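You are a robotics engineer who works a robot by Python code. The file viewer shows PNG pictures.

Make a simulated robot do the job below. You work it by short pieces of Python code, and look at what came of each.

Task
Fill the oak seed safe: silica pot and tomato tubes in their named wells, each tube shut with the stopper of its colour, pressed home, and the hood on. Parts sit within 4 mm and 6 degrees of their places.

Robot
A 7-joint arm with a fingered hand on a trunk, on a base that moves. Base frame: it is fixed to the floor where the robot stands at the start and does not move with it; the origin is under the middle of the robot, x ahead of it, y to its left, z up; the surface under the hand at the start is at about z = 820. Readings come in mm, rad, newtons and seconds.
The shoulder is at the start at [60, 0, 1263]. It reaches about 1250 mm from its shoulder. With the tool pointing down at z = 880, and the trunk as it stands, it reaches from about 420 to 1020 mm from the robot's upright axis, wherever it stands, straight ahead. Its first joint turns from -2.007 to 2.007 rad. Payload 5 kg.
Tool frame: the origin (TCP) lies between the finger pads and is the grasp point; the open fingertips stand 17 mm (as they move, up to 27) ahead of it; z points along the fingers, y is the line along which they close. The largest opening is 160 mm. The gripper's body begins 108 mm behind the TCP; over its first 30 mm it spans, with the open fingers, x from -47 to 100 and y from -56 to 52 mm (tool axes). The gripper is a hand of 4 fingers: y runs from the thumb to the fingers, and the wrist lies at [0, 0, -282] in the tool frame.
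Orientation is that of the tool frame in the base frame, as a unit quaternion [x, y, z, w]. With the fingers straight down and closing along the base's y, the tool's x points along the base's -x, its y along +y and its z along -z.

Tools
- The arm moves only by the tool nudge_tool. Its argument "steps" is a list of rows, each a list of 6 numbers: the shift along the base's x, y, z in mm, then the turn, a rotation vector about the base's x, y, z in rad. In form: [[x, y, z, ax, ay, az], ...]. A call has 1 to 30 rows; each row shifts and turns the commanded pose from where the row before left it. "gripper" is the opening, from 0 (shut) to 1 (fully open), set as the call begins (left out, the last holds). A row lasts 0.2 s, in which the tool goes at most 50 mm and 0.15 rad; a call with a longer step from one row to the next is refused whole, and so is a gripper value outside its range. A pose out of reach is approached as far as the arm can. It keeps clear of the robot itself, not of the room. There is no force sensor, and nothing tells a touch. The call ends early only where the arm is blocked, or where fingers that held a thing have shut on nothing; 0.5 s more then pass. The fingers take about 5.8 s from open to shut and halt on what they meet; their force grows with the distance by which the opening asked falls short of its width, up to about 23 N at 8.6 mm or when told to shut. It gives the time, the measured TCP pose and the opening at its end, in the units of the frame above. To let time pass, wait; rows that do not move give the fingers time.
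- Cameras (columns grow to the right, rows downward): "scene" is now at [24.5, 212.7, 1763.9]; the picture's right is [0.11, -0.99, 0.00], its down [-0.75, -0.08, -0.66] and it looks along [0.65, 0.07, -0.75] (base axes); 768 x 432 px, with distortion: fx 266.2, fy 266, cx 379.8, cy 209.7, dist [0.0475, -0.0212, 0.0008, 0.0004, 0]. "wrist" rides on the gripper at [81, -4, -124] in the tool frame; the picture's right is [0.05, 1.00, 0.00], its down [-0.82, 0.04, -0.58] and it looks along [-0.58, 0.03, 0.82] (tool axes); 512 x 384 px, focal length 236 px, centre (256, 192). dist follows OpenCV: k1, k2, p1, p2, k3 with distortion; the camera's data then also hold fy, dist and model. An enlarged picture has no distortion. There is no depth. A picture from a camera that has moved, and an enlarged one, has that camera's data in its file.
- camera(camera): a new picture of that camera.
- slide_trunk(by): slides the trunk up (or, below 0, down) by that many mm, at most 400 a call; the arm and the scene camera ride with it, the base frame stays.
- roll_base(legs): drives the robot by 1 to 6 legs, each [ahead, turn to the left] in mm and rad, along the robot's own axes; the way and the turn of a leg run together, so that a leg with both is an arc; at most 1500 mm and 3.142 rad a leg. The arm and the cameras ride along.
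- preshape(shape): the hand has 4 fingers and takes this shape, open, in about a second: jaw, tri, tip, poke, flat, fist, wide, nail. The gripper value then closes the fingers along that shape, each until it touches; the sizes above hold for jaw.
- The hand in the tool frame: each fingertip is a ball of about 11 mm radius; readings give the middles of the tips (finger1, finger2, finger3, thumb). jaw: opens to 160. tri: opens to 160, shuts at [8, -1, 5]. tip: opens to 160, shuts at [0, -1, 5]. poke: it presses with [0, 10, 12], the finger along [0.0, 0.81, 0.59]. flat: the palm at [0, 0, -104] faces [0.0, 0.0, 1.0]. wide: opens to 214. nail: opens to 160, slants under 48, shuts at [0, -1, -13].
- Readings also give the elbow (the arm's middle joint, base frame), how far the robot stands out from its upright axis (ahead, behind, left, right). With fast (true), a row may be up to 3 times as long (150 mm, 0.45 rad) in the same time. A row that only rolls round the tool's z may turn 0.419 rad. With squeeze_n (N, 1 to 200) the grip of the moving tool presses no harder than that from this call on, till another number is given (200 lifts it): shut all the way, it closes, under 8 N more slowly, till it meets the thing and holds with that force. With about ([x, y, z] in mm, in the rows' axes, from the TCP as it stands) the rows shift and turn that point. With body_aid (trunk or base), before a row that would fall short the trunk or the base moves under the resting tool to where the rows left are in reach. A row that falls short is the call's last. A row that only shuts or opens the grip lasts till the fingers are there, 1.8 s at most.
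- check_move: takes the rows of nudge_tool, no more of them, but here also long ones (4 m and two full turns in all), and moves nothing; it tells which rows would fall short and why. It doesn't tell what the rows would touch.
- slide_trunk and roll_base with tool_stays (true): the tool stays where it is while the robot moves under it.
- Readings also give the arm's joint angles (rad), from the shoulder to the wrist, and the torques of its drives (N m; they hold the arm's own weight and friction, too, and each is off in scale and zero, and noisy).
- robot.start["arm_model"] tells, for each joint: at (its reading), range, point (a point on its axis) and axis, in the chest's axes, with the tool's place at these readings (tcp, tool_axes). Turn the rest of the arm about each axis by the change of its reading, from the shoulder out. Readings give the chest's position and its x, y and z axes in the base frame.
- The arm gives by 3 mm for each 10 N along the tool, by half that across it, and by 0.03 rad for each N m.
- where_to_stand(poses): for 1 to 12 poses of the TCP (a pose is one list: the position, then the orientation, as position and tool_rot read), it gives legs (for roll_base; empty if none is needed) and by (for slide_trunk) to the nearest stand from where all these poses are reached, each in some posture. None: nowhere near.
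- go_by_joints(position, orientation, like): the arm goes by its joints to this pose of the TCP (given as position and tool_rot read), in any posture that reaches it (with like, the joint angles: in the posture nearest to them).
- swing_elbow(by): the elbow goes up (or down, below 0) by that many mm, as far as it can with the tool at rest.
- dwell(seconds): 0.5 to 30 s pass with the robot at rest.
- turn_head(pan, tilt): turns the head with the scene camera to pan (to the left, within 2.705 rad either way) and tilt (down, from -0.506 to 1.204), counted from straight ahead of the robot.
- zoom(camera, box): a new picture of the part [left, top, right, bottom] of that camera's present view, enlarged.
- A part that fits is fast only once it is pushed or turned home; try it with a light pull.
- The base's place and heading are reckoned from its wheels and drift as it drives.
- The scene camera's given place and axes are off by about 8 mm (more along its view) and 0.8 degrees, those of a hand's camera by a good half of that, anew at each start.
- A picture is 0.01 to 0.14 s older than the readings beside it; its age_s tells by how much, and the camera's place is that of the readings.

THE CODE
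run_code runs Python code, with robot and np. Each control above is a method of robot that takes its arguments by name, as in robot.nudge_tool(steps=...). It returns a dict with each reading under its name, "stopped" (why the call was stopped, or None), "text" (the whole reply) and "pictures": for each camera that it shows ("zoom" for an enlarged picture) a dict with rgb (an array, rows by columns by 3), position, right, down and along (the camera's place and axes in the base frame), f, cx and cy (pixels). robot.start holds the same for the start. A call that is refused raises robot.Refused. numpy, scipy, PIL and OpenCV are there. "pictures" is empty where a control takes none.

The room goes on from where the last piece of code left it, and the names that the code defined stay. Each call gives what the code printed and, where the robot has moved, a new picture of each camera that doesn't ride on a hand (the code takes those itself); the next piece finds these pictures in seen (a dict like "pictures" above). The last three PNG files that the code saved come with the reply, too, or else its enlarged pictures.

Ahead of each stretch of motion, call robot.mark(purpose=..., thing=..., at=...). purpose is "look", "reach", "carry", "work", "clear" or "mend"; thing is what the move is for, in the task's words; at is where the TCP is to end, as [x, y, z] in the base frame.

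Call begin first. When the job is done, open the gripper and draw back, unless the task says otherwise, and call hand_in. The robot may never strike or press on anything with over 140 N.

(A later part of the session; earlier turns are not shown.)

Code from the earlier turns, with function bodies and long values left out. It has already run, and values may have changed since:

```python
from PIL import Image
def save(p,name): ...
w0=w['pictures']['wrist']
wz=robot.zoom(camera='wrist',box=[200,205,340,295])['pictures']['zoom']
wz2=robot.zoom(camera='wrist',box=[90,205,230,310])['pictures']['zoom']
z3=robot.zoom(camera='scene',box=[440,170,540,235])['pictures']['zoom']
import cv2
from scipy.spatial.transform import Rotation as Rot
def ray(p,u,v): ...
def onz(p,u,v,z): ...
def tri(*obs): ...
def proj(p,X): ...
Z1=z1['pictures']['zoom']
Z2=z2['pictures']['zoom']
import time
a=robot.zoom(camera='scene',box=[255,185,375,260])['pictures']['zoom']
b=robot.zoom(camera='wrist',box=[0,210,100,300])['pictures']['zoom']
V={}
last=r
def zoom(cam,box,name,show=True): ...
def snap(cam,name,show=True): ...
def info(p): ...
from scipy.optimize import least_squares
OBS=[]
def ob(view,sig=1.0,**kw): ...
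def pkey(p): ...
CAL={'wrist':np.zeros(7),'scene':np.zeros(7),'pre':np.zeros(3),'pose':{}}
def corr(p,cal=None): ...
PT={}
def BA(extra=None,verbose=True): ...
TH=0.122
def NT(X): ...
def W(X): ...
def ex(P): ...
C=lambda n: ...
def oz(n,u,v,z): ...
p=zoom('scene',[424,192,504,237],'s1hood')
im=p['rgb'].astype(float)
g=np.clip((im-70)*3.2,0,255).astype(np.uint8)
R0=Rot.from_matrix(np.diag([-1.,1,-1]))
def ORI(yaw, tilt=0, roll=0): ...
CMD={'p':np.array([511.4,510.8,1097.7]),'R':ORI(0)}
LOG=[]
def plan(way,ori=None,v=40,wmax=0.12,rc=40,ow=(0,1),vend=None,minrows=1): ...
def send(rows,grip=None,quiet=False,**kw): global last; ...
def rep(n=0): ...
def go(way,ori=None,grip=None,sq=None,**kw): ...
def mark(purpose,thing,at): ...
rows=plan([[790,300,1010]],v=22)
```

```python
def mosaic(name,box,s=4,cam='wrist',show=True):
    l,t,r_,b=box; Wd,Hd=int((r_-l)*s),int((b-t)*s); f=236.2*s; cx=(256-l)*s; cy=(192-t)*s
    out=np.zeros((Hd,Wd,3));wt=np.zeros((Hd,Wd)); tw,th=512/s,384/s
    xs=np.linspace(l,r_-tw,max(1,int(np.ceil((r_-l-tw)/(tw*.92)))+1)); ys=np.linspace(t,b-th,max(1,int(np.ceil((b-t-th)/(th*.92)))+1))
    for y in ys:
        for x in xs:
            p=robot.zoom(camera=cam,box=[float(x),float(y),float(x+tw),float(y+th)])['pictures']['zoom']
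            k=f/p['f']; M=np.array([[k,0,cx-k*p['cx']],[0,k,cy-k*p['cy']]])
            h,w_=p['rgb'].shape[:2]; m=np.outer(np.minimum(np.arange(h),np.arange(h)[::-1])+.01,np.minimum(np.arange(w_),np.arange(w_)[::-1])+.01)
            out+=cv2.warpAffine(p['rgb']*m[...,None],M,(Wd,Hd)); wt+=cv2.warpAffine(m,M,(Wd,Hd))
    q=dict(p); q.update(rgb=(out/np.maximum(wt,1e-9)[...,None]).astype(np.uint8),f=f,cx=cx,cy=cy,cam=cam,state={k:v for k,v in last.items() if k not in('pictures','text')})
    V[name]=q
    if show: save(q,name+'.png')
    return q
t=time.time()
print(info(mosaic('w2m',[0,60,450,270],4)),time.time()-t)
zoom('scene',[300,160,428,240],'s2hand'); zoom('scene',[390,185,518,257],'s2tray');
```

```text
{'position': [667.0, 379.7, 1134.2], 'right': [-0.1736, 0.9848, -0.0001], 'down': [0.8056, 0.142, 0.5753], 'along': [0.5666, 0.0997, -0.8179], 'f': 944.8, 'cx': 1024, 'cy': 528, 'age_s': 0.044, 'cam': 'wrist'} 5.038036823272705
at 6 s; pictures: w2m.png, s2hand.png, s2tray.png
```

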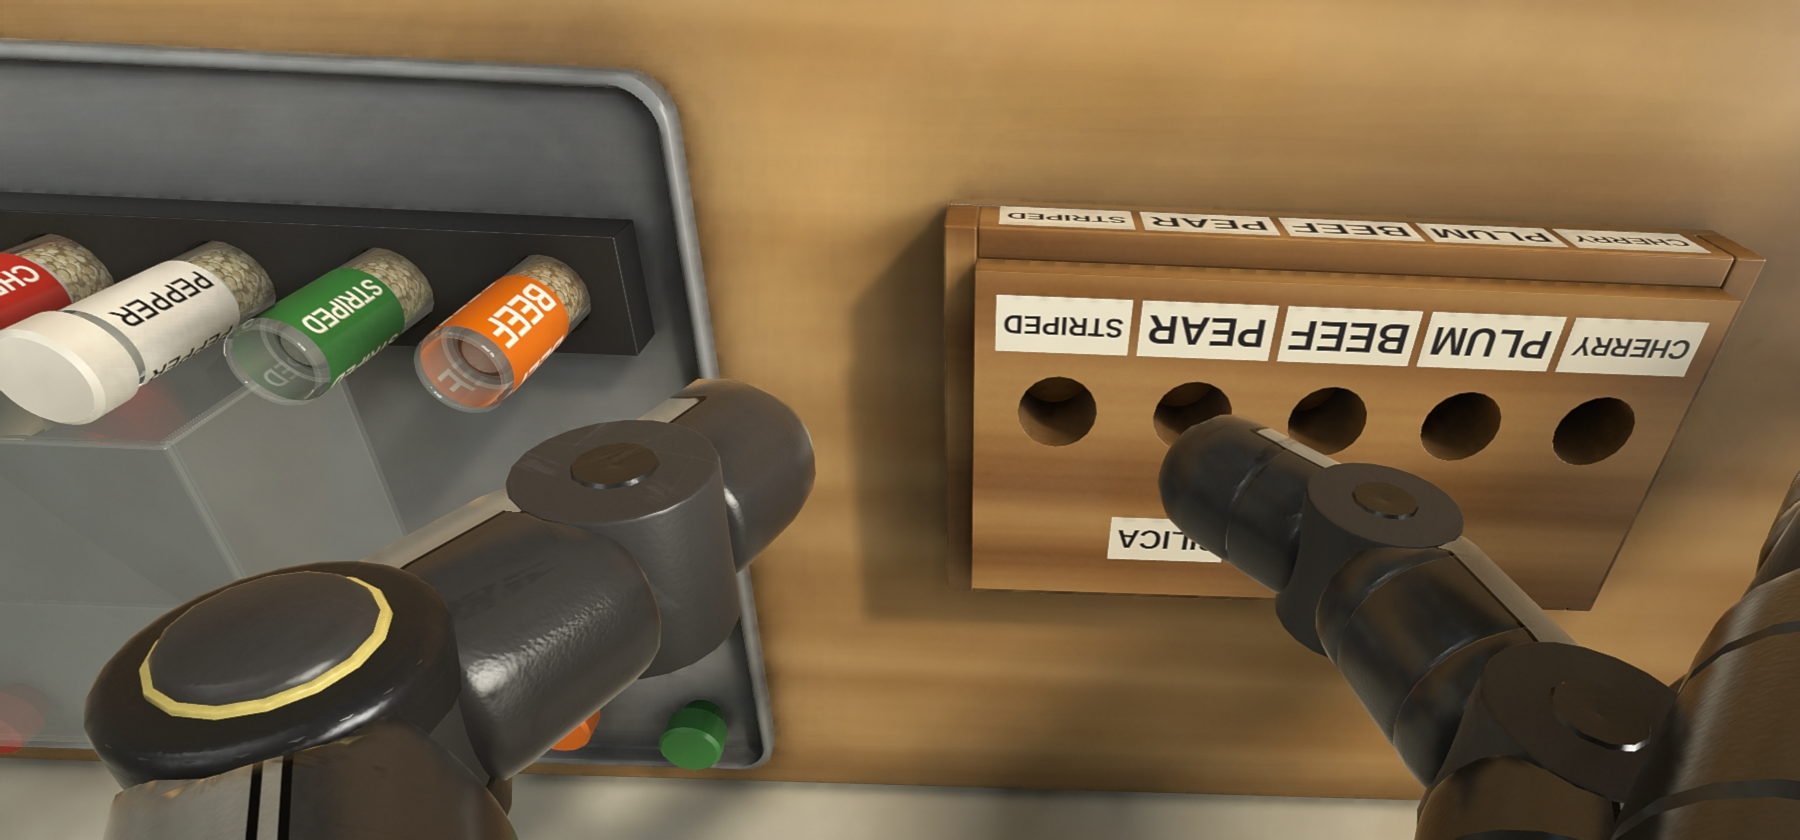

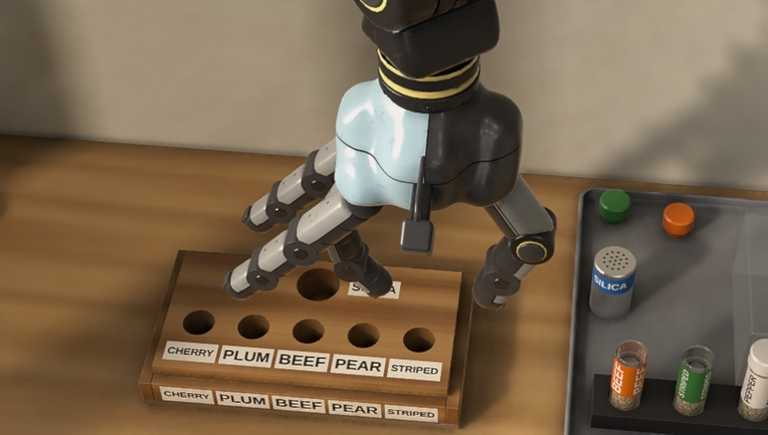

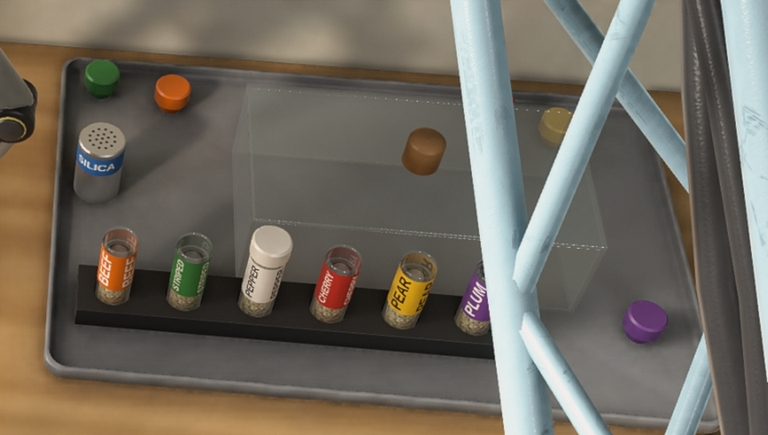

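```python
from scipy.ndimage import map_coordinates,gaussian_filter,gaussian_filter1d
def projN(p,X):
    d=np.atleast_2d(X)-p['position']; z=d@p['along']
    return np.c_[p['cx']+p['f']*(d@p['right'])/z,p['cy']+p['f']*(d@p['down'])/z]
def edges(img,P,N,w,pol=0):
    s=np.arange(-w,w+.01,.25); T=np.c_[-N[:,1],N[:,0]]; prof=0
    for k in(-1,0,1):
        Q=P[:,None]+s[None,:,None]*N[:,None]+k*T[:,None]
        prof=prof+np.stack([map_coordinates(img[...,c],[Q[...,1],Q[...,0]],order=1,mode='nearest',output=float) for c in range(3)],-1)/3
    g=gaussian_filter1d(prof,3,axis=1,order=1)*4
    m=np.linalg.norm(g,axis=-1) if pol==0 else pol*g.sum(-1)/1.7
    i=m.argmax(1); return P+s[i][:,None]*N,m.max(1)*((i>0)&(i<len(s)-1))
def quad(view,cs,w=5):
    img=V[view]['rgb']; cs=np.array(cs,float)
    for ww in (w,2.5):
        c0=cs.mean(0);Ls=[]
        for i in range(4):
            A_,B_=cs[i],cs[(i+1)%4]; P=A_+np.linspace(.12,.88,30)[:,None]*(B_-A_); n=np.array([-(B_-A_)[1],(B_-A_)[0]]);n/=np.linalg.norm(n)
            if n@(A_-c0)<0:n=-n
            E,m=edges(img,P,np.tile(n,(30,1)),ww,-1); vx,vy,x0,y0=cv2.fitLine(E.astype(np.float32),cv2.DIST_L1,0,.01,.01).ravel(); Ls.append(np.cross([x0,y0,1.],[float(x0)+vx,float(y0)+vy,1.]))
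        cs=np.array([(lambda h:h[:2]/h[2])(np.cross(Ls[i-1],Ls[i])) for i in range(4)])
    return cs
def circ(c,r_,a): return W(np.c_[c[0]+r_*np.cos(a),c[1]+r_*np.sin(a),np.full(len(a),c[2])])
def fitc(view,c,r_,ws=(10,5,3),pol=0,arc=(0,360),fixr=False,thr=2):
    p=C(view); a=np.radians(np.linspace(*arc,90)); c=np.array(c,float)
    for w_ in ws:
        P=projN(p,circ(c,r_,a)); T=projN(p,circ(c,r_,a+1e-3))-P; N=np.c_[T[:,1],-T[:,0]];N/=np.linalg.norm(N,axis=1)[:,None]
        N*=np.sign(((projN(p,circ(c,r_+.1,a))-P)*N).sum(1))[:,None]
        E,m=edges(p['rgb'],P,N,w_,pol); E=E[m>thr]; G=np.array([NT(onz(p,*e,c[2]))[:2] for e in E])
        s=least_squares(lambda x:np.linalg.norm(G-x[:2],axis=1)-(r_ if fixr else x[2]),[c[0],c[1],r_],loss='cauchy',f_scale=.25 if w_<6 else .6)
        c[:2]=s.x[:2]; r_=r_ if fixr else s.x[2]
    return c,r_,proj(p,W(c)),float((np.abs(s.fun)<.35).mean())
def obc(view,name,uv,z,r_,sig=.5,**k):
    c,rr,px,q_=fitc(view,NT(onz(C(view),*uv,z)),r_,**k); ob(view,sig,**{name:px}); print(view,name,c.round(2),round(rr,2),px.round(1),round(q_,2)); return c
def obq(view,name,cs=None,sig=.5,w=5,sh=(0,0)):
    if cs is None: cs=[proj(C(view),PT[name+str(i)])+sh for i in range(4)]
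    q_=quad(view,cs,w); ob(view,sig,**{name+str(i):q_[i] for i in range(4)}); return q_
L2={'LSt':[(996,295),(1133,300),(1127,355),(995,350)],'LPe':[(1142,300),(1279,305),(1269,361),(1136,355)],'LB':[(1288,306),(1423,311),(1408,366),(1277,361)],'LPl':[(1432,311),(1567,317),(1548,372),(1417,366)],'LC':[(1575,317),(1709,322),(1685,377),(1555,372)]}
for k,cs in L2.items():
    q_=obq('w2m',k,cs)
    for i in range(4): PT[k+str(i)]=onz(C('w2m'),*q_[i],857)
for k,uv in dict(wSt=(1057,411),wB=(1327,421),wPl=(1461,426),wC=(1594,431)).items(): c=obc('w2m',k,uv,857,12.7,pol=1)
d=W(c)-PT['wC']
for k in L2:
    for i in range(4): PT[k+str(i)]=PT[k+str(i)]-d
for v_ in('w1safe','s2hand'):
    for k in L2: obq(v_,k,w=3)
for v_ in('w1safe','s2hand','s1safe','wz'):
    for k in('wSt','wPe','wB','wPl','wC','wS'): obc(v_,k,proj(C(v_),PT[k]),857,17.8 if k=='wS' else 12.7,pol=1,ws=(5,3))
ob('w2m',2,blkBR=(972,589),blkBL=(1591,610),rkFL=(614,238),rkFLb=(633,220),rkBL=(637,355),tB=(465,369),tSt=(277,361),sG=(691,744))
ob('s2tray',1,sil=(101,138),sG=(101,72),sO=(172,87),tB=(119,242),tSt=(193,247),tC=(342,260),tPe=(417,266))
def ex(P): return [(P[k][2]-P['wB'][2])/0.1 for k in P if k[0]=='w' or k[:3]=='blk']+[(P[k][2]-P['wB'][2]-.3)/0.2 for k in P if k[0]=='L']+[(P[k][2]-P['tB'][2])/0.2 for k in P if k[0]=='t']+[(P['sG'][2]-P['sO'][2])/.2,(P['rkFL'][2]-P['rkBL'][2])/.2,(P['rkFLb'][2]-824)/8]+list((P['rkFL']-P['rkFLb'])[:2]/.2)
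t=time.time();BA(ex);print(time.time()-t)
```

```text
w2m wSt [854.5  315.37 857.  ] 12.88 [1056.8  412. ] 1.0
w2m wB [853.45 405.28 857.  ] 12.87 [1326.6  421.7] 0.93
w2m wPl [852.98 450.32 857.  ] 12.9 [1460.2  426.7] 1.0
w2m wC [852.46 495.42 857.  ] 12.92 [1593.   431.5] 1.0
w1safe wSt [857.82 311.47 857.  ] 12.74 [ 93.6 200. ] 1.0
w1safe wPe [857.47 356.07 857.  ] 12.71 [174.6 202.4] 1.0
w1safe wB [857.15 400.69 857.  ] 12.74 [255.4 204.9] 1.0
w1safe wPl [856.84 445.44 857.  ] 12.74 [335.9 207.3] 1.0
w1safe wC [856.51 490.21 857.  ] 12.74 [416.1 209.7] 1.0
w1safe wS [907.04 401.34 857.  ] 17.78 [257.8 265.7] 1.0
s2hand wSt [857.06 312.01 857.  ] 12.6 [418.6 339.4] 1.0
s2hand wPe [857.01 356.52 857.  ] 12.63 [363.2 334.9] 1.0
s2hand wB [856.81 401.02 857.  ] 12.61 [308.  330.7] 0.97
s2hand wPl [856.69 445.53 857.  ] 12.64 [253.1 326.3] 1.0
s2hand wC [856.54 490.12 857.  ] 12.65 [198.3 322. ] 1.0
s2hand wS [906.18 401.46 857.  ] 17.66 [317.8 283.9] 0.94
s1safe wSt [857.96 312.01 857.  ] 12.66 [572.2 208.6] 1.0
s1safe wPe [857.76 356.5  857.  ] 12.62 [510.8 203.8] 0.98
s1safe wB [857.63 401.02 857.  ] 12.65 [449.7 199. ] 1.0
s1safe wPl [857.52 445.56 857.  ] 12.67 [388.9 194.1] 1.0
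s1safe wC [857.48 489.9  857.  ] 12.54 [328.7 189.2] 0.86
s1safe wS [907.14 401.46 857.  ] 17.69 [460.7 147.1] 0.98
wz wSt [857.97 311.3  857.  ] 12.7 [109.6 217.5] 1.0
wz wPe [857.7  355.96 857.  ] 12.71 [178.8 213.9] 0.97
wz wB [857.43 400.68 857.  ] 12.72 [248.6 210.4] 1.0
wz wPl [857.11 445.44 857.  ] 12.69 [318.9 206.8] 0.99
wz wC [856.84 490.27 857.  ] 12.74 [389.8 203.2] 1.0
wz wS [907.28 401.25 857.  ] 17.76 [252.3 259.4] 0.98
wrist [-0.3642 -1.7296 -0.5824  0.0018  0.0022 -0.0044  0.    ] [2.8021 2.9007 3.5788 0.0025 0.0018 0.0029 0.0028]
scene [-1.7732 -5.3037  9.6262 -0.0037  0.0071 -0.0061  0.0012] [4.2607 4.1617 5.4183 0.0036 0.0039 0.003  0.0029]
pre [1.2166 1.207  0.0024]
LB0 [757.4 475.7 863.7] nt [809.7 380.  863.7] [3.5 2.9 3.4]
LB1 [751.9 516.3 863.7] nt [809.1 420.9 863.7] [3.5 2.9 3.4]
LB2 [769.6 518.7 863.7] nt [827.  421.2 863.7] [3.5 2.9 3.4]
LB3 [775.3 478.3 863.7] nt [827.8 380.4 863.7] [3.5 2.9 3.4]
LC0 [745.4 562.4 863.7] nt [808.3 467.6 863.7] [3.5 3.  3.4]
LC1 [739.8 603.  863.6] nt [807.7 508.5 863.6] [3.6 3.  3.4]
LC2 [757.7 605.5 863.6] nt [825.7 508.8 863.6] [3.6 3.  3.4]
LC3 [763.3 564.9 863.7] nt [826.4 467.8 863.7] [3.5 3.  3.4]
LPe0 [763.5 432.3 863.7] nt [810.4 336.2 863.7] [3.5 2.9 3.4]
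LPe1 [757.8 473.  863.6] nt [809.8 377.2 863.6] [3.5 2.9 3.4]
LPe2 [775.7 475.4 863.7] nt [827.8 377.5 863.7] [3.5 2.9 3.4]
LPe3 [781.3 434.9 863.7] nt [828.4 336.6 863.7] [3.5 2.9 3.4]
LPl0 [751.5 519.1 863.7] nt [809.  423.8 863.7] [3.5 2.9 3.4]
LPl1 [745.8 559.7 863.6] nt [808.4 464.7 863.6] [3.5 3.  3.4]
LPl2 [763.7 562.1 863.7] nt [826.4 465.  863.7] [3.5 3.  3.4]
LPl3 [769.3 521.6 863.7] nt [827.  424.1 863.7] [3.5 2.9 3.4]
LSt0 [769.5 389.  863.7] nt [811.1 292.5 863.7] [3.5 2.9 3.4]
LSt1 [763.9 429.6 863.6] nt [810.5 333.5 863.6] [3.5 2.9 3.4]
LSt2 [781.7 432.1 863.6] nt [828.5 333.7 863.6] [3.5 2.9 3.4]
LSt3 [787.3 391.6 863.7] nt [829.1 292.9 863.7] [3.5 3.  3.4]
blkBL [850.2 625.6 863.4] nt [920.  517.4 863.4] [3.7 3.1 3.4]
blkBR [881.6 398.3 863.4] nt [923.5 288.  863.4] [3.6 3.  3.4]
pep [817.4 151.2 911.1] nt [829.8  50.6 911.1] [10.8  3.3 12.3]
rkBL [818.3 276.5 844.7] nt [845.8 174.8 844.7] [3.6 3.1 3.5]
rkFL [779.6 271.3 844.7] nt [806.9 174.4 844.7] [3.5 3.  3.5]
rkFLb [779.7 271.3 827.5] nt [806.9 174.4 827.5] [3.5 3.  3.5]
sG [1005.4  291.   846.6] nt [1033.4  166.5  846.6] [4.4 3.3 3.8]
sO [1003.1  234.9  846.6] nt [1024.2  111.1  846.6] [4.4 3.4 3.8]
sil [906.7 277.7 881.7] nt [933.7 165.3 881.7] [4.  3.1 3.7]
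tB [801.6 249.9 900.3] nt [826.1 150.5 900.3] [3.5 3.  3.4]
tC [821.  102.5 900.3] nt [827.4   1.8 900.3] [3.6 3.3 3.4]
tPe [827.1  53.5 900.3] nt [827.4 -47.6 900.3] [3.7 3.4 3.4]
tSt [808.4 200.9 900.3] nt [826.8 101.  900.3] [3.5 3.1 3.4]
wB [793.  501.4 863.4] nt [848.1 401.2 863.4] [3.5 2.9 3.4]
wC [781.  588.1 863.4] nt [846.8 488.7 863.4] [3.6 3.  3.4]
wPe [799.  458.1 863.4] nt [848.8 357.4 863.4] [3.5 3.  3.4]
wPl [787.  544.7 863.4] nt [847.5 444.9 863.4] [3.6 3.  3.4]
wS [841.2 508.1 863.4] nt [896.8 401.9 863.4] [3.6 3.  3.4]
wSt [805.  414.7 863.4] nt [849.5 313.7 863.4] [3.5 3.  3.4]
rms 0.3425476084011444 []
4.200651168823242
at 6 s; pictures: none, as the robot has not moved
```

```python
def toolpose(p):
    # tool pose in the picture's reading, from the camera data
    R=np.array([p['right'],p['down'],p['along']]).T; Rt=R@RCT.T; o=np.array(p['position'])
    e=CAL['pose'].get(pkey(p))
    if e is not None: o=o+e[:3]; Rt=Rot.from_rotvec(e[3:]).as_matrix()@Rt
    return o-Rt@OCT,Rt
Rs=[];os_=[]
for p,st in[(w0,robot.start),(V['w1safe'],V['w1safe']['state']),(V['w2m'],V['w2m']['state'])]:
    Rt=Rot.from_quat(st['tool_rot']).as_matrix(); Rs.append(Rt.T@np.array([p['right'],p['down'],p['along']]).T); os_.append(Rt.T@(p['position']-np.array(st['position'])))
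print(np.round(os_,2)); RCT=Rot.from_matrix(Rs).mean().as_matrix(); OCT=np.mean(os_,0); print(RCT.T.round(4))
def ball(p,X,r_):
    d=X-p['position'];D=np.linalg.norm(d);d/=D;u=np.cross(d,[0,1,0.1]);u/=np.linalg.norm(u);v=np.cross(d,u);a=np.linspace(0,2*np.pi,60)
    return projN(p,X-d*r_*r_/D+r_*np.sqrt(1-(r_/D)**2)*(np.outer(np.cos(a),u)+np.outer(np.sin(a),v)))
def poly(im,P,col=(0,255,255),closed=True): cv2.polylines(im,[np.round(P*16).astype(np.int32)],closed,col,1,cv2.LINE_AA,4)
p=C('w2m'); o,Rt=toolpose(V['w2m']); im=p['rgb'].copy()
for tp in([0,37.3,6],[0,-39.3,4]): poly(im,ball(p,o+Rt@np.array(tp,float),11))
Image.fromarray(im[330:700,480:1480]).resize((2000,740),Image.BICUBIC).save('o.png')
def ontx(view,u,v,x):
    o,Rt=toolpose(V[view]); c,d=ray(C(view),u,v); c=Rt.T@(c-o); d=Rt.T@d; return (c+d*(x-c[0])/d[0]).round(1)
for x in(11,13,15): print(x,'f',ontx('w2m',1385,498,x),ontx('w2m',1600,714,x),'th',ontx('w2m',614,464,x),ontx('w2m',266,645,x+2))
print('disc',ontx('w2m',1309,503,12),ontx('w2m',1461,507,12),ontx('w2m',508,473,13),ontx('w2m',720,473,13))
```

```text
[[  82.6    -3.6  -125.  ]
 [  80.31   -3.99 -124.3 ]
 [  83.12   -4.26 -124.83]]
[[ 0.0502  0.9987 -0.0001]
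 [-0.8157  0.0409 -0.577 ]
 [-0.5763  0.0291  0.8167]]
11 f [11.  52.3 -8.9] [ 11.   62.8 -51.1] th [ 11.  -58.6  -9.5] [ 13.  -79.5 -50.9]
13 f [ 13.   50.7 -12.1] [ 13.   61.  -53.1] th [ 13.  -57.2 -12.7] [ 15.  -77.3 -53. ]
15 f [ 15.   49.2 -15.2] [ 15.   59.1 -55.1] th [ 15.  -55.7 -15.8] [ 17.  -75.2 -55. ]
disc [ 12.   39.9 -12.8] [ 12.   62.1 -11.9] [ 13.  -70.  -16.2] [ 13.  -42.4 -13.7]
at 6 s; pictures: o.png
```

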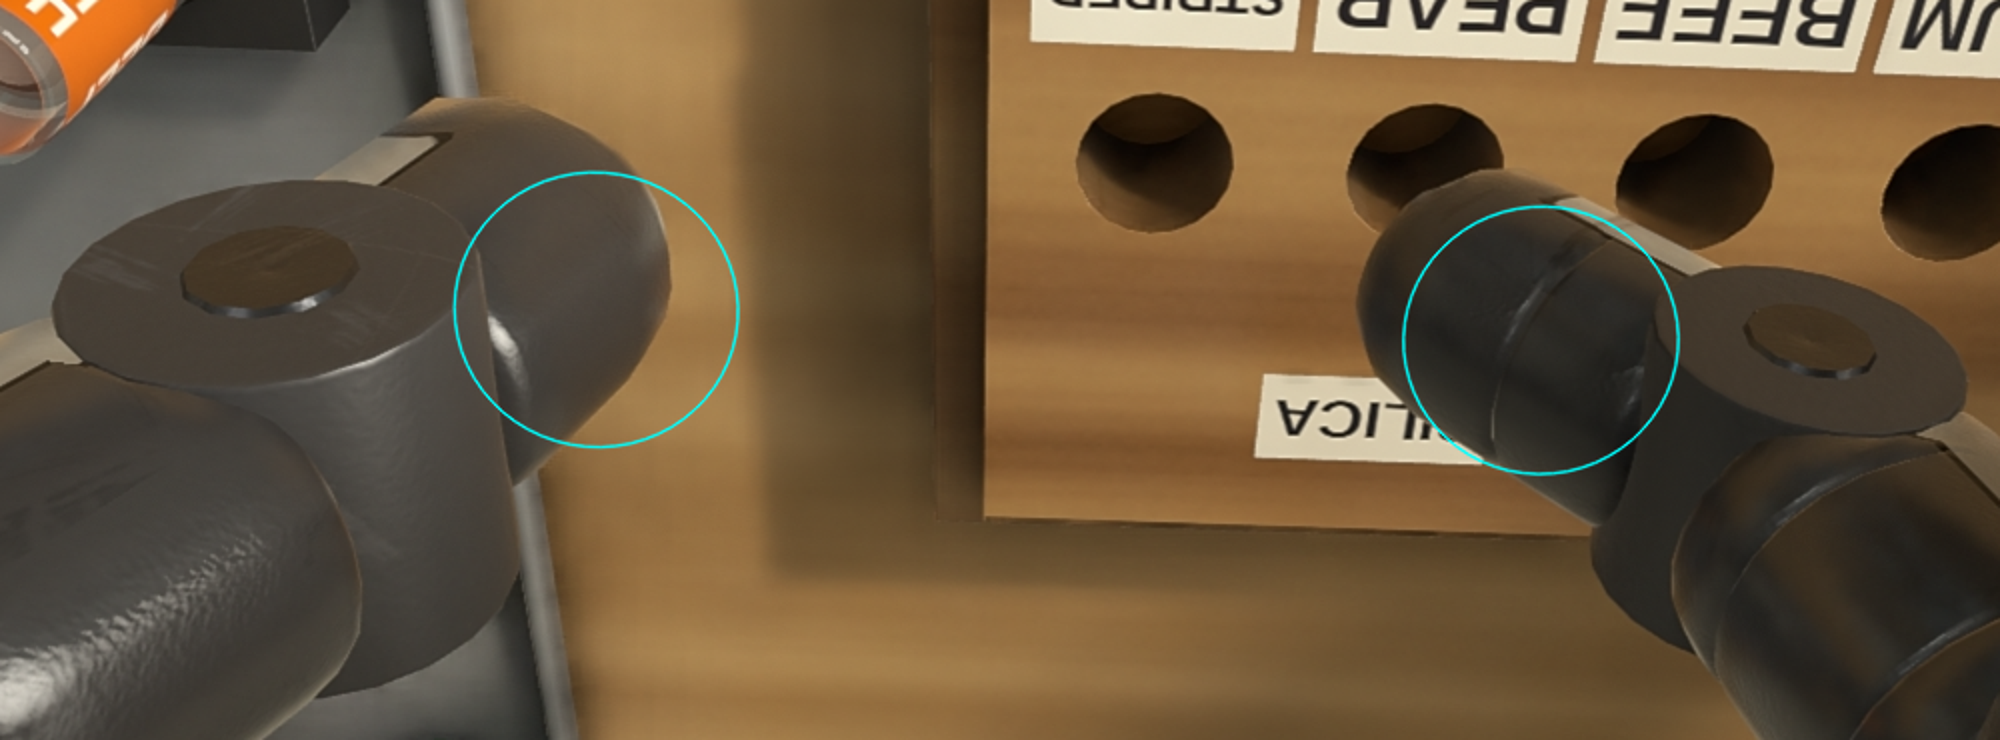

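```python
OCT=np.array([81.,-4,-124])
go([[933,165,925]],ORI(40),v=40)
rr=robot.camera(camera='wrist'); print([k for k in rr])
def tcp(view):
    p=V[view]; R=np.array([p['right'],p['down'],p['along']]).T@RCT.T; o=p['position']-R@OCT
    print(view,'tcp',NT(o).round(1),'err',NT(o-CMD['p']).round(1),NT((Rot.from_matrix(R)*CMD['R'].inv()).as_rotvec()).round(4))
mosaic('w3m',[0,0,512,384],4); tcp('w3m')
zoom('scene',[350,165,478,237],'s3');
```

```text
t 7.7 rows 8 nt [934.3 164.5 925.2] err [ 1.3 -0.5  0.2] [-0.002  0.006 -0.001] grip 54.4 [0.2, 37.2, 6.0] [0.0, -39.4, 4.1] tq [0.58, -46.73, 5.25, -12.57, 0.09, 0.17, 0.13]
['stopped', 'text', 'taken', 'pictures']
w3m tcp [933.5 163.9 925.1] err [ 0.5 -1.1  0.1] [-0.0015  0.003   0.0003]
at 8 s; pictures: scene, s3.png
```

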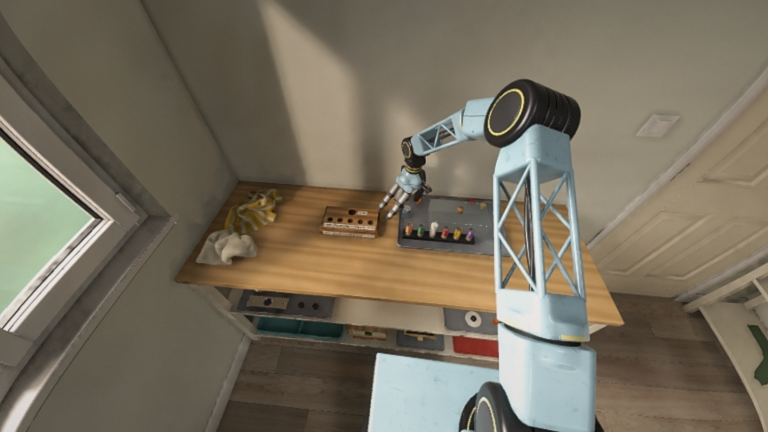

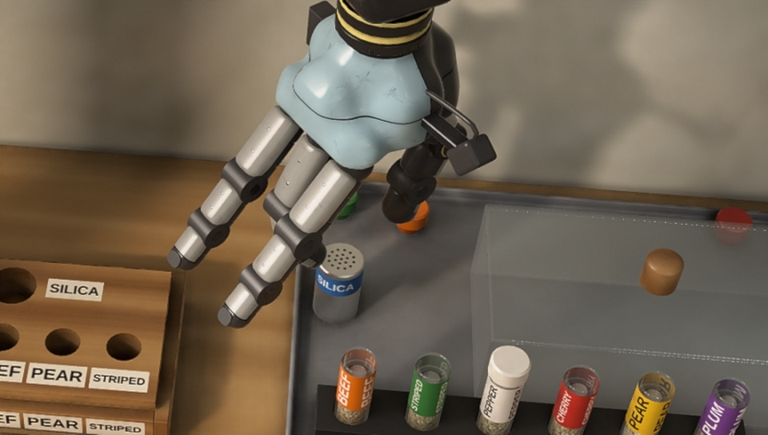

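View /workdir/runs/start0/w3m.png

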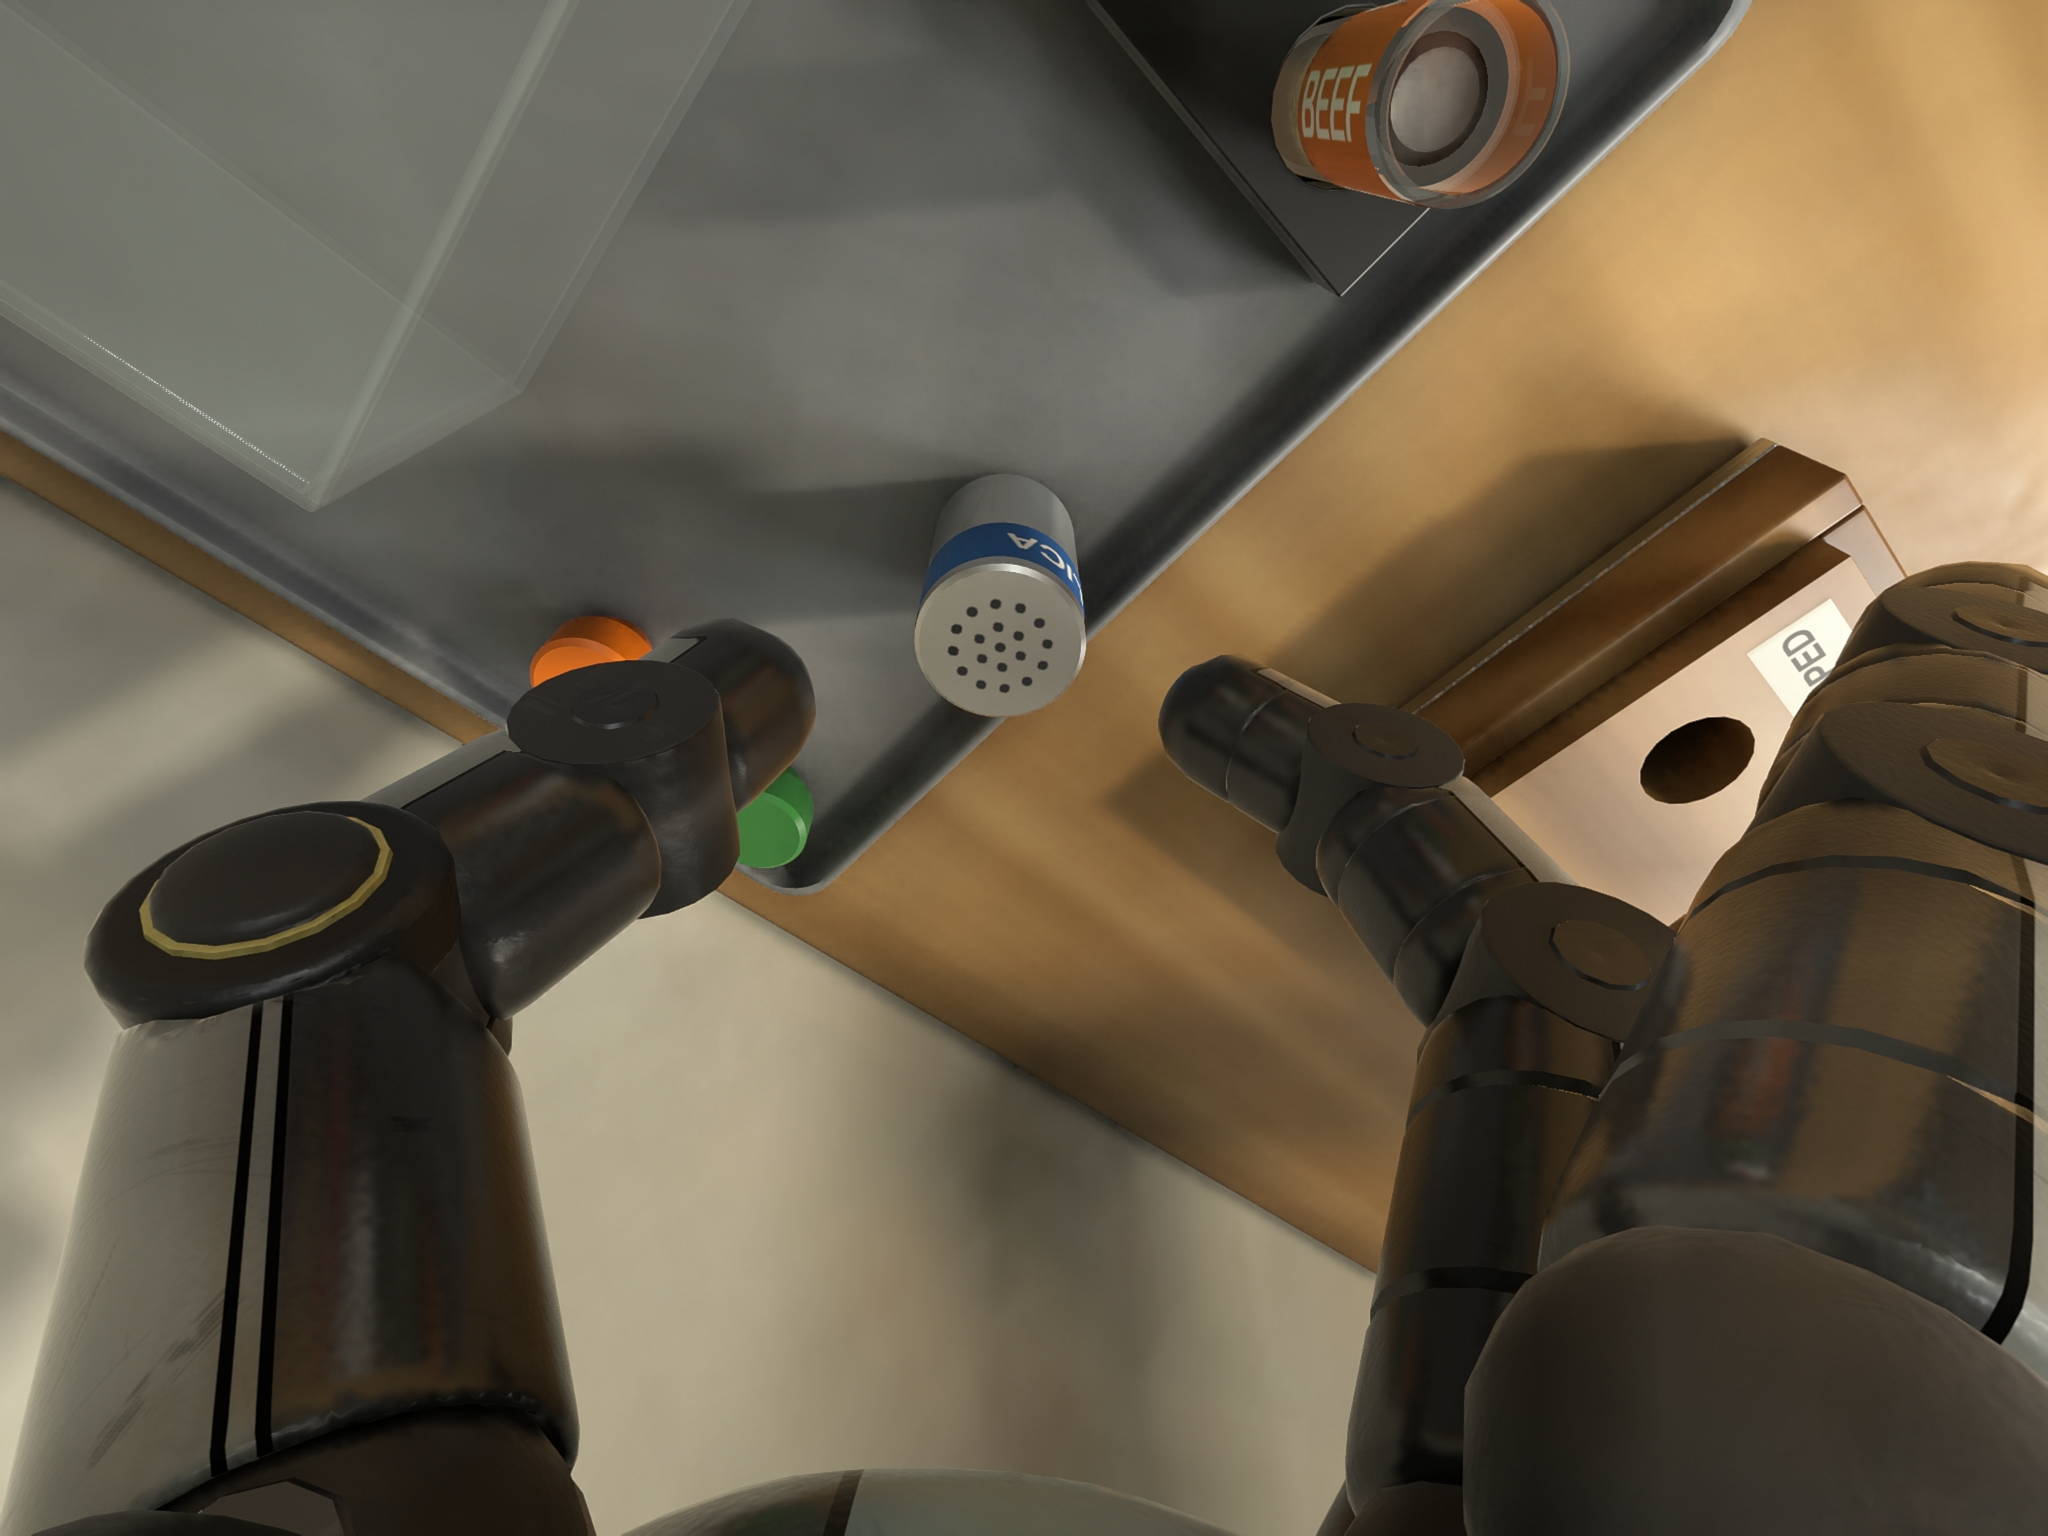

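```python
import inspect
from scipy.sparse import lil_matrix
SE={'wrist':np.array([.7,.7,.6,.002,.002,.002]),'scene':np.array([.4,.4,.4,.0007,.0007,.0007])}
def BA(extra=None,show=None):
    names=sorted({o[1] for o in OBS}); names=[n for n in names if len({pkey(V[o[0]]) for o in OBS if o[1]==n})>1]
    obs=[o for o in OBS if o[1] in names]
    views=sorted({o[0] for o in obs}); keys=sorted({pkey(V[v]) for v in views}); obs.sort(key=lambda o:views.index(o[0]))
    X0=[PT[n] if n in PT else tri(*[(C(o[0]),*o[2]) for o in obs if o[1]==n])[0] for n in names]
    G={v:(np.array([names.index(o[1]) for o in obs if o[0]==v]),np.array([o[2] for o in obs if o[0]==v]),np.array([o[3] for o in obs if o[0]==v])[:,None]) for v in views}
    sw=np.array([2.2,2.2,3,.006,.006,.006,.003]);ss=np.array([5,5,9,.011,.011,.011,.003]);sp=np.array([3,3,.006])
    nk=len(keys);n0=17+6*nk; cache={}
    def unpack(x):
        cal={'wrist':x[:7]*sw,'scene':x[7:14]*ss,'pre':x[14:17]*sp,'pose':{k:x[17+6*i:23+6*i]*SE[k[0]] for i,k in enumerate(keys)}}
        return cal,dict(zip(names,x[n0:].reshape(-1,3)))
    ki={v:keys.index(pkey(V[v])) for v in views}
    def res(x):
        cal,P=unpack(x); X=x[n0:].reshape(-1,3); rr=[]
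        for v in views:
            h=(v,x[:17].tobytes(),x[17+6*ki[v]:23+6*ki[v]].tobytes())
            if h not in cache: cache[h]=corr(V[v],cal)
            rr.append(((projN(cache[h],X[G[v][0]])-G[v][1])/G[v][2]).ravel())
        rr.append(x[:n0])
        if extra: rr.append(np.array(extra(P,cal),float))
        return np.concatenate(rr)
    s=least_squares(res,np.r_[np.zeros(n0),np.ravel(X0)],max_nfev=15); s=least_squares(res,s.x,loss='soft_l1',f_scale=2.0,max_nfev=15)
    cal,P=unpack(s.x);CAL.update(cal);PT.update(P)
    sd=np.sqrt(np.diag(np.linalg.pinv(s.jac.T@s.jac)))
    print('wrist',cal['wrist'].round(4),(sd[:7]*sw).round(4),'tool',(RCT@cal['wrist'][:3]).round(2));print('scene',cal['scene'].round(4))
    for i,n in enumerate(names):
        if (show is None and n[0]!='L') or (show and n in show): print(n,'nt',NT(P[n]).round(1),sd[n0+3*i:n0+3*i+3].round(1))
    rr=s.fun[:2*len(obs)].reshape(-1,2); print('rms',np.sqrt((rr**2).mean()).round(2),[(o[0],o[1],r_.round(1).tolist()) for o,r_ in zip(obs,rr) if np.abs(r_).max()>2.5])
TC={'cam':'wrist','position':OCT,'right':RCT[:,0],'down':RCT[:,1],'along':RCT[:,2],'f':944.8,'cx':1024,'cy':768}
def ex(P,cal):
    q=corr(TC,cal); m=(proj(q,[0,26.3,6])+proj(q,[0,-28.3,4]))/2
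    return [(P[k][2]-P['wB'][2])/0.1 for k in P if k[0]=='w' or k[:3]=='blk']+[(P[k][2]-P['wB'][2]-.3)/0.2 for k in P if k[0]=='L']+[(P[k][2]-P['tB'][2])/0.2 for k in P if k[0]=='t']+[(P['sG'][2]-P['sO'][2])/.2,(P['rkFL'][2]-P['rkBL'][2])/.2,(P['rkFLb'][2]-824)/8]+list((P['rkFL']-P['rkFLb'])[:2]/.2)+[(m[0]-987)/4,(m[1]-715)/12]
obc('w3m','wSt',(1697,760),863.4,12.5,pol=1,sig=1)
ob('w3m',1,sil=(1000.5,647),LSt0=(1831,599),LSt3=(1748,652),rkBL=(1341,296))
ob('w3m',3,tB=(1467,97),sG=(765,831),hBL=(314,511),hBLb=(522,393))
ob('s3',1,hBL=(486,204),hBLb=(471,273),sil=(341,259.5),tB=(358,361),tSt=(432,367),tC=(582,380),tPe=(657,386),rkBL=(317,386))
for k,uv in dict(wSt=(123.5,347),wPe=(62.5,342)).items(): obc('s3',k,uv,863.4,12.5,pol=1,ws=(4,3))
ob('Z2',1.5,hBL=(299,72),hBLb=(289,147))
BA(ex)
for v_ in('w1safe','w2m','w3m'): e=CAL['pose'][pkey(V[v_])]; print(v_,NT(e[:3]).round(2),NT(e[3:]).round(4))
zs=PT['sil'][2]
print(fitc('w3m',NT(PT['sil'])-[0,0,1.5],16.5,arc=(-60,140),ws=(8,4)))
print('bottom',fitc('w3m',np.r_[NT(PT['sil'])[:2],PT['hBLb'][2]],16.5,arc=(160,280),ws=(8,4),fixr=True))
print('wall edge',oz('w3m',0,478,824),oz('w3m',1374,1273,824))
```

```text
w3m wSt [856.88 311.81 863.4 ] 12.56 [1696.2  761.2] 1.0
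s3 wSt [849.15 313.61 863.4 ] 12.39 [123.5 346.5] 1.0
s3 wPe [848.48 357.31 863.4 ] 12.42 [ 62.3 341.6] 1.0
wrist [ 3.9583  0.0848  1.1386 -0.0007  0.0041 -0.0062 -0.0011] [0.7127 1.3532 2.4659 0.0026 0.0021 0.003  0.0028] tool [-0.53  3.99  0.88]
scene [-0.6042 -5.2486  6.7525 -0.0003  0.0024 -0.0077  0.0016]
blkBL nt [925.1 523.9 862.1] [1.7 1.1 2.3]
blkBR nt [929.1 292.9 862.1] [1.5 1.  2.3]
hBL nt [990.4  65.4 898.2] [3.7 1.6 4.5]
hBLb nt [989.5  65.9 822. ] [2.8 1.6 4. ]
pep nt [835.4  53.5 909.5] [10.2  1.7 11.8]
rkBL nt [851.  178.9 843.1] [1.5 1.1 2.3]
rkFL nt [811.9 178.2 843.1] [1.6 1.2 2.3]
rkFLb nt [811.9 178.2 825.9] [1.6 1.2 2.4]
sG nt [1038.2  171.4  847.1] [1.9 1.3 2.7]
sO nt [1029.2  115.6  847.1] [2.1 1.5 2.7]
sil nt [938.8 169.5 881.2] [1.4 1.2 2.4]
tB nt [831.5 153.9 898.7] [1.5 1.2 2.3]
tC nt [833.1   4.3 898.7] [1.9 1.6 2.3]
tPe nt [833.5 -45.5 898.7] [2.  1.7 2.3]
tSt nt [832.3 104.2 898.8] [1.6 1.3 2.3]
wB nt [852.8 406.5 862.1] [1.5 0.9 2.3]
wC nt [851.3 494.7 862.1] [1.5 1.  2.3]
wPe nt [853.6 362.5 862.1] [1.4 0.9 2.3]
wPl nt [852.1 450.6 862.1] [1.5 0.9 2.3]
wS nt [901.9 407.5 862.1] [1.5 0.9 2.3]
wSt nt [854.5 318.5 862.1] [1.4 0.9 2.3]
rms 0.41 []
w1safe [-0.31  0.01  0.09] [-0.0004  0.0013  0.0007]
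w2m [ 0.95 -0.3   0.05] [ 0.0001 -0.0013 -0.001 ]
w3m [-0.56  0.01 -0.08] [-0.0005  0.0008  0.0001]
(array([938.91893565, 169.36369462, 879.6730202 ]), np.float64(17.15007081092953), array([999.91023379, 643.48726292]), 0.9888888888888889)
bottom (array([939.44673805, 169.86829136, 822.01263502]), 16.5, array([1004.55192693,  538.73807597]), 0.9444444444444444)
wall edge [1092.2  -15.4  824. ] [1083.2  536.1  824. ]
at 8 s; pictures: none, as the robot has not moved
```

```python
mark('reach','silica pot',[938.2,171,877])
go([[938.2,171,905],[938.2,171,877]],v=20,rc=10)
mosaic('w4m',[150,90,350,270],4); tcp('w4m')
print(fitc('w4m',NT(PT['sil'])-[0,0,1.5],17,arc=(-60,140),ws=(14,8,4)))
```

```text
t 8.8 rows 4 nt [939.3 170.6 877.2] err [ 1.1 -0.4  0.2] [-0.003  0.003 -0.004] grip 54.4 [0.2, 37.2, 6.0] [0.0, -39.4, 4.1] tq [-0.88, -48.57, 4.47, -12.99, -0.01, 0.13, 0.18]
w4m tcp [938.8 169.4 876.9] err [ 0.6 -1.6 -0.1] [-0.0035  0.0057 -0.0022]
(array([941.14711404, 168.53882791, 879.6730202 ]), np.float64(16.631535687623646), array([379.41404494, 388.30095534]), 0.9555555555555556)
at 9 s; pictures: scene, w4m.png
```

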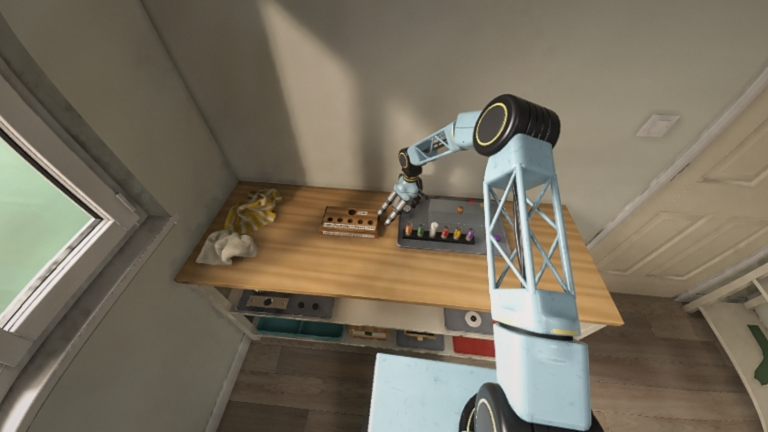

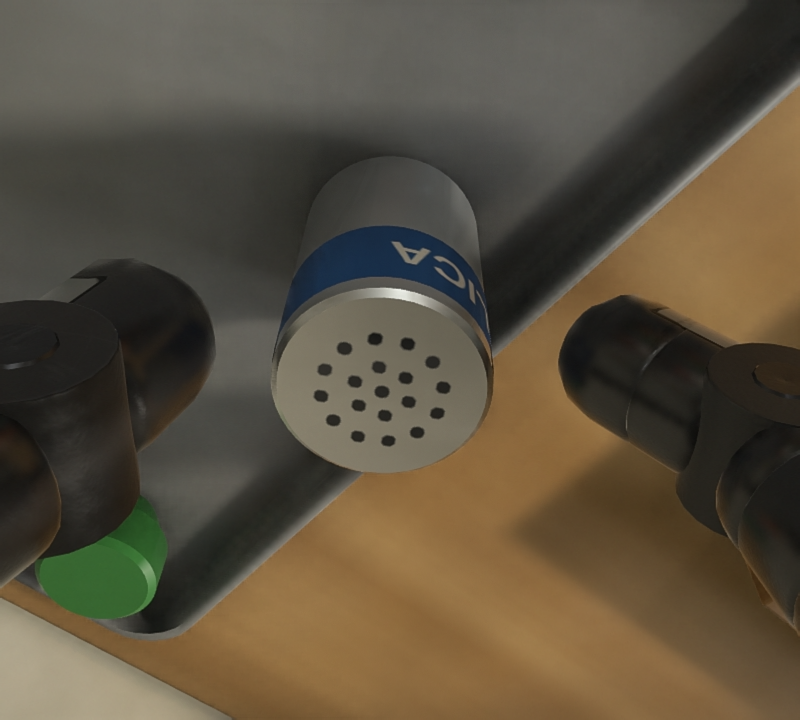

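```python
def holes(view,c,R):
    g=cv2.cvtColor(V[view]['rgb'],cv2.COLOR_RGB2GRAY).astype(float); yy,xx=np.mgrid[:g.shape[0],:g.shape[1]]
    m=((xx-c[0])**2+((yy-c[1])/.88)**2<R*R); b=(g<.62*np.median(g[m]))&m
    n,l,st,ce=cv2.connectedComponentsWithStats(b.astype(np.uint8)); return ce[1:][st[1:,4]>25]
h3=holes('w3m',(1000.5,647),60);h4=holes('w4m',(382,392),78);print(len(h3),len(h4))
g3=np.array([oz('w3m',*h,881.2) for h in h3]);g4=np.array([oz('w4m',*h,881.2) for h in h4])
print(g3.mean(0),g4.mean(0),g3.std(0),g4.std(0))
j=0
for i in range(len(h3)):
    if np.linalg.norm(g3[i]-g3.mean(0))>7:
        k=np.linalg.norm((g4-g4.mean(0))-(g3[i]-g3.mean(0)),axis=1).argmin(); j+=1
        ob('w3m',.3,**{'Q%d'%j:h3[i]});ob('w4m',.3,**{'Q%d'%j:h4[k]});PT['Q%d'%j]=W(g3[i])
ob('w4m',1,sil=(381.7,391.7)); ob('w4m',3,sG=(96,577))
ex0=ex
def ex(P,cal): return ex0(P,cal)+[(P[k][2]-P['sil'][2])/.05 for k in P if k[0]=='Q']
BA(ex,show=['sil','wS','wB','tB','sG','rkFLb','hBL','hBLb'])
for v_ in('w1safe','w2m','w3m','w4m'): e=CAL['pose'][pkey(V[v_])]; print(v_,NT(e[:3]).round(2),NT(e[3:]).round(4),NT(toolpose(V[v_])[0]).round(1))
def intool(view,X): o,Rt=toolpose(V[view]); return (Rt.T@(np.array(X)-o)).round(2)
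print(intool('w4m',PT['sil']))
```

```text
19 19
[938.9        169.35263158 881.2       ] [940.54736842 168.51052632 881.2       ] [5.57503835 5.57667779 0.        ] [5.55777013 5.55611515 0.        ]
wrist [ 3.9529  0.0987  1.157  -0.0011  0.0043 -0.007  -0.0006] [0.7126 1.3432 2.4233 0.0025 0.0021 0.0029 0.0027] tool [-0.55  3.99  0.89]
scene [-1.448  -4.6326  5.8798  0.0006  0.0032 -0.0084  0.0013]
hBL nt [991.6  65.  897.9] [3.6 1.5 4.4]
hBLb nt [990.8  65.5 821.6] [2.7 1.5 4. ]
rkFLb nt [812.8 177.9 825.3] [1.5 1.1 2.4]
sG nt [1040.6  171.   845.9] [1.7 1.3 2.6]
sil nt [940.  169.3 880.7] [1.2 1.1 2.3]
tB nt [832.4 153.6 898.3] [1.4 1.1 2.3]
wB nt [853.6 406.7 861.5] [1.3 0.8 2.3]
wS nt [902.8 407.7 861.5] [1.3 0.9 2.3]
rms 0.39 []
w1safe [-0.38  0.02  0.09] [-0.0003  0.0013  0.0006] [ 570.5  445.  1097.9]
w2m [ 1.28 -0.31 -0.02] [-0.     -0.0016 -0.0012] [ 790.5  299.4 1010.1]
w3m [ 0.1  -0.26 -0.18] [-0.001  -0.0001 -0.0004] [933.7 163.5 924.9]
w4m [-0.8   0.25  0.15] [0.0004 0.0008 0.0008] [937.9 169.8 877. ]
[-1.3  -1.72 -3.67]
at 9 s; pictures: none, as the robot has not moved
```

```python
Z6=[0,0,0,0,0,0]
def row(d): return list(W(d))+[0,0,0]
send([row([1.0,0.1,0]),Z6],grip=0,squeeze_n=10)
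mosaic('w5m',[150,90,350,270],4); tcp('w5m'); print(last['text'])
```

```text
t 9.7 rows 2 nt [938.7 171.8 875.8] err [-0.5  0.7 -1.2] [-0.004  0.001 -0.004] grip 36.7 [-0.4, 27.8, 5.8] [-0.1, -31.7, 4.8] tq [1.2, -48.34, 4.69, -11.82, 0.22, 0.3, 0.23]
w5m tcp [940.  170.1 876.9] err [ 0.8 -1.  -0.1] [-0.0037  0.0008 -0.0003]
clock: 9.7
position: [910.8, 284.8, 875.8]
tool_rot: [-0.397, 0.918, -0.002, -0.001]
gripper_width: 36.7
shape: tip
fingertips: [[30.0, 123.9, -14.8], [-0.4, 27.8, 5.8], [-30.0, 123.8, -14.1], [-0.1, -31.7, 4.8]]
joint angles: [0.017, 1.077, 0.403, 1.407, -0.522, 0.766, -1.691]
joint torques: [1.2, -48.34, 4.69, -11.82, 0.22, 0.3, 0.23]
elbow: [632.4, 80.3, 1463.4]
joints allow a turn about the tool's z of: [5.76, -1.571]
trunk travel left (down, up): [-618.0, 372.0]
robot x, y, heading: [119.6, 7.2, 0.113]
stands out: [890.0, 310.0, 350.0, 350.0]
chest position: [119.3, 6.5, 1263.9]
chest axes: [[0.9925, 0.122, -0.0001], [-0.122, 0.9925, -0.0001], [0.0001, 0.0001, 1.0]]
head pan, tilt: [0.106, 0.855]
at 10 s; pictures: scene, w5m.png
```

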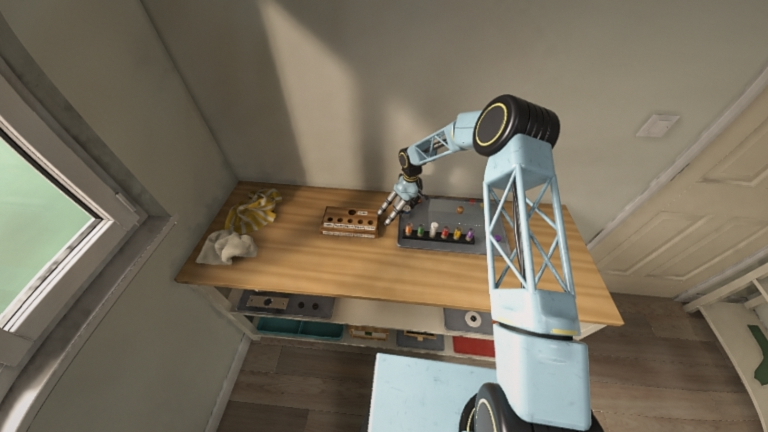

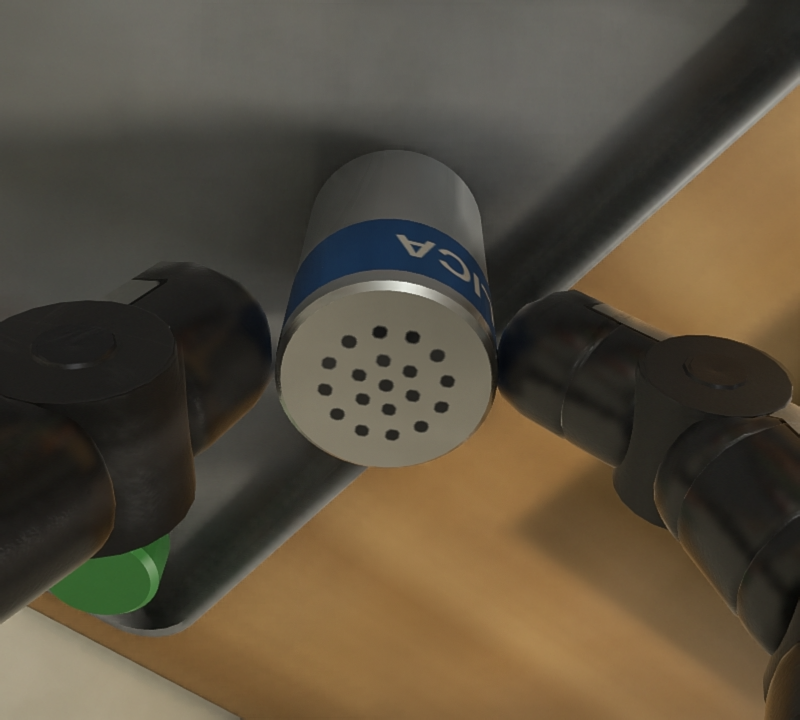

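```python
mosaic('w5m',[150,90,350,270],4); tcp('w5m'); print(holes('w5m',(386,385),78).mean(0))
```

```text
w5m tcp [940.  170.1 876.9] err [ 0.8 -1.  -0.1] [-0.0037  0.0008 -0.0003]
[385.60538603 384.1944952 ]
at 10 s; pictures: w5m.png
```

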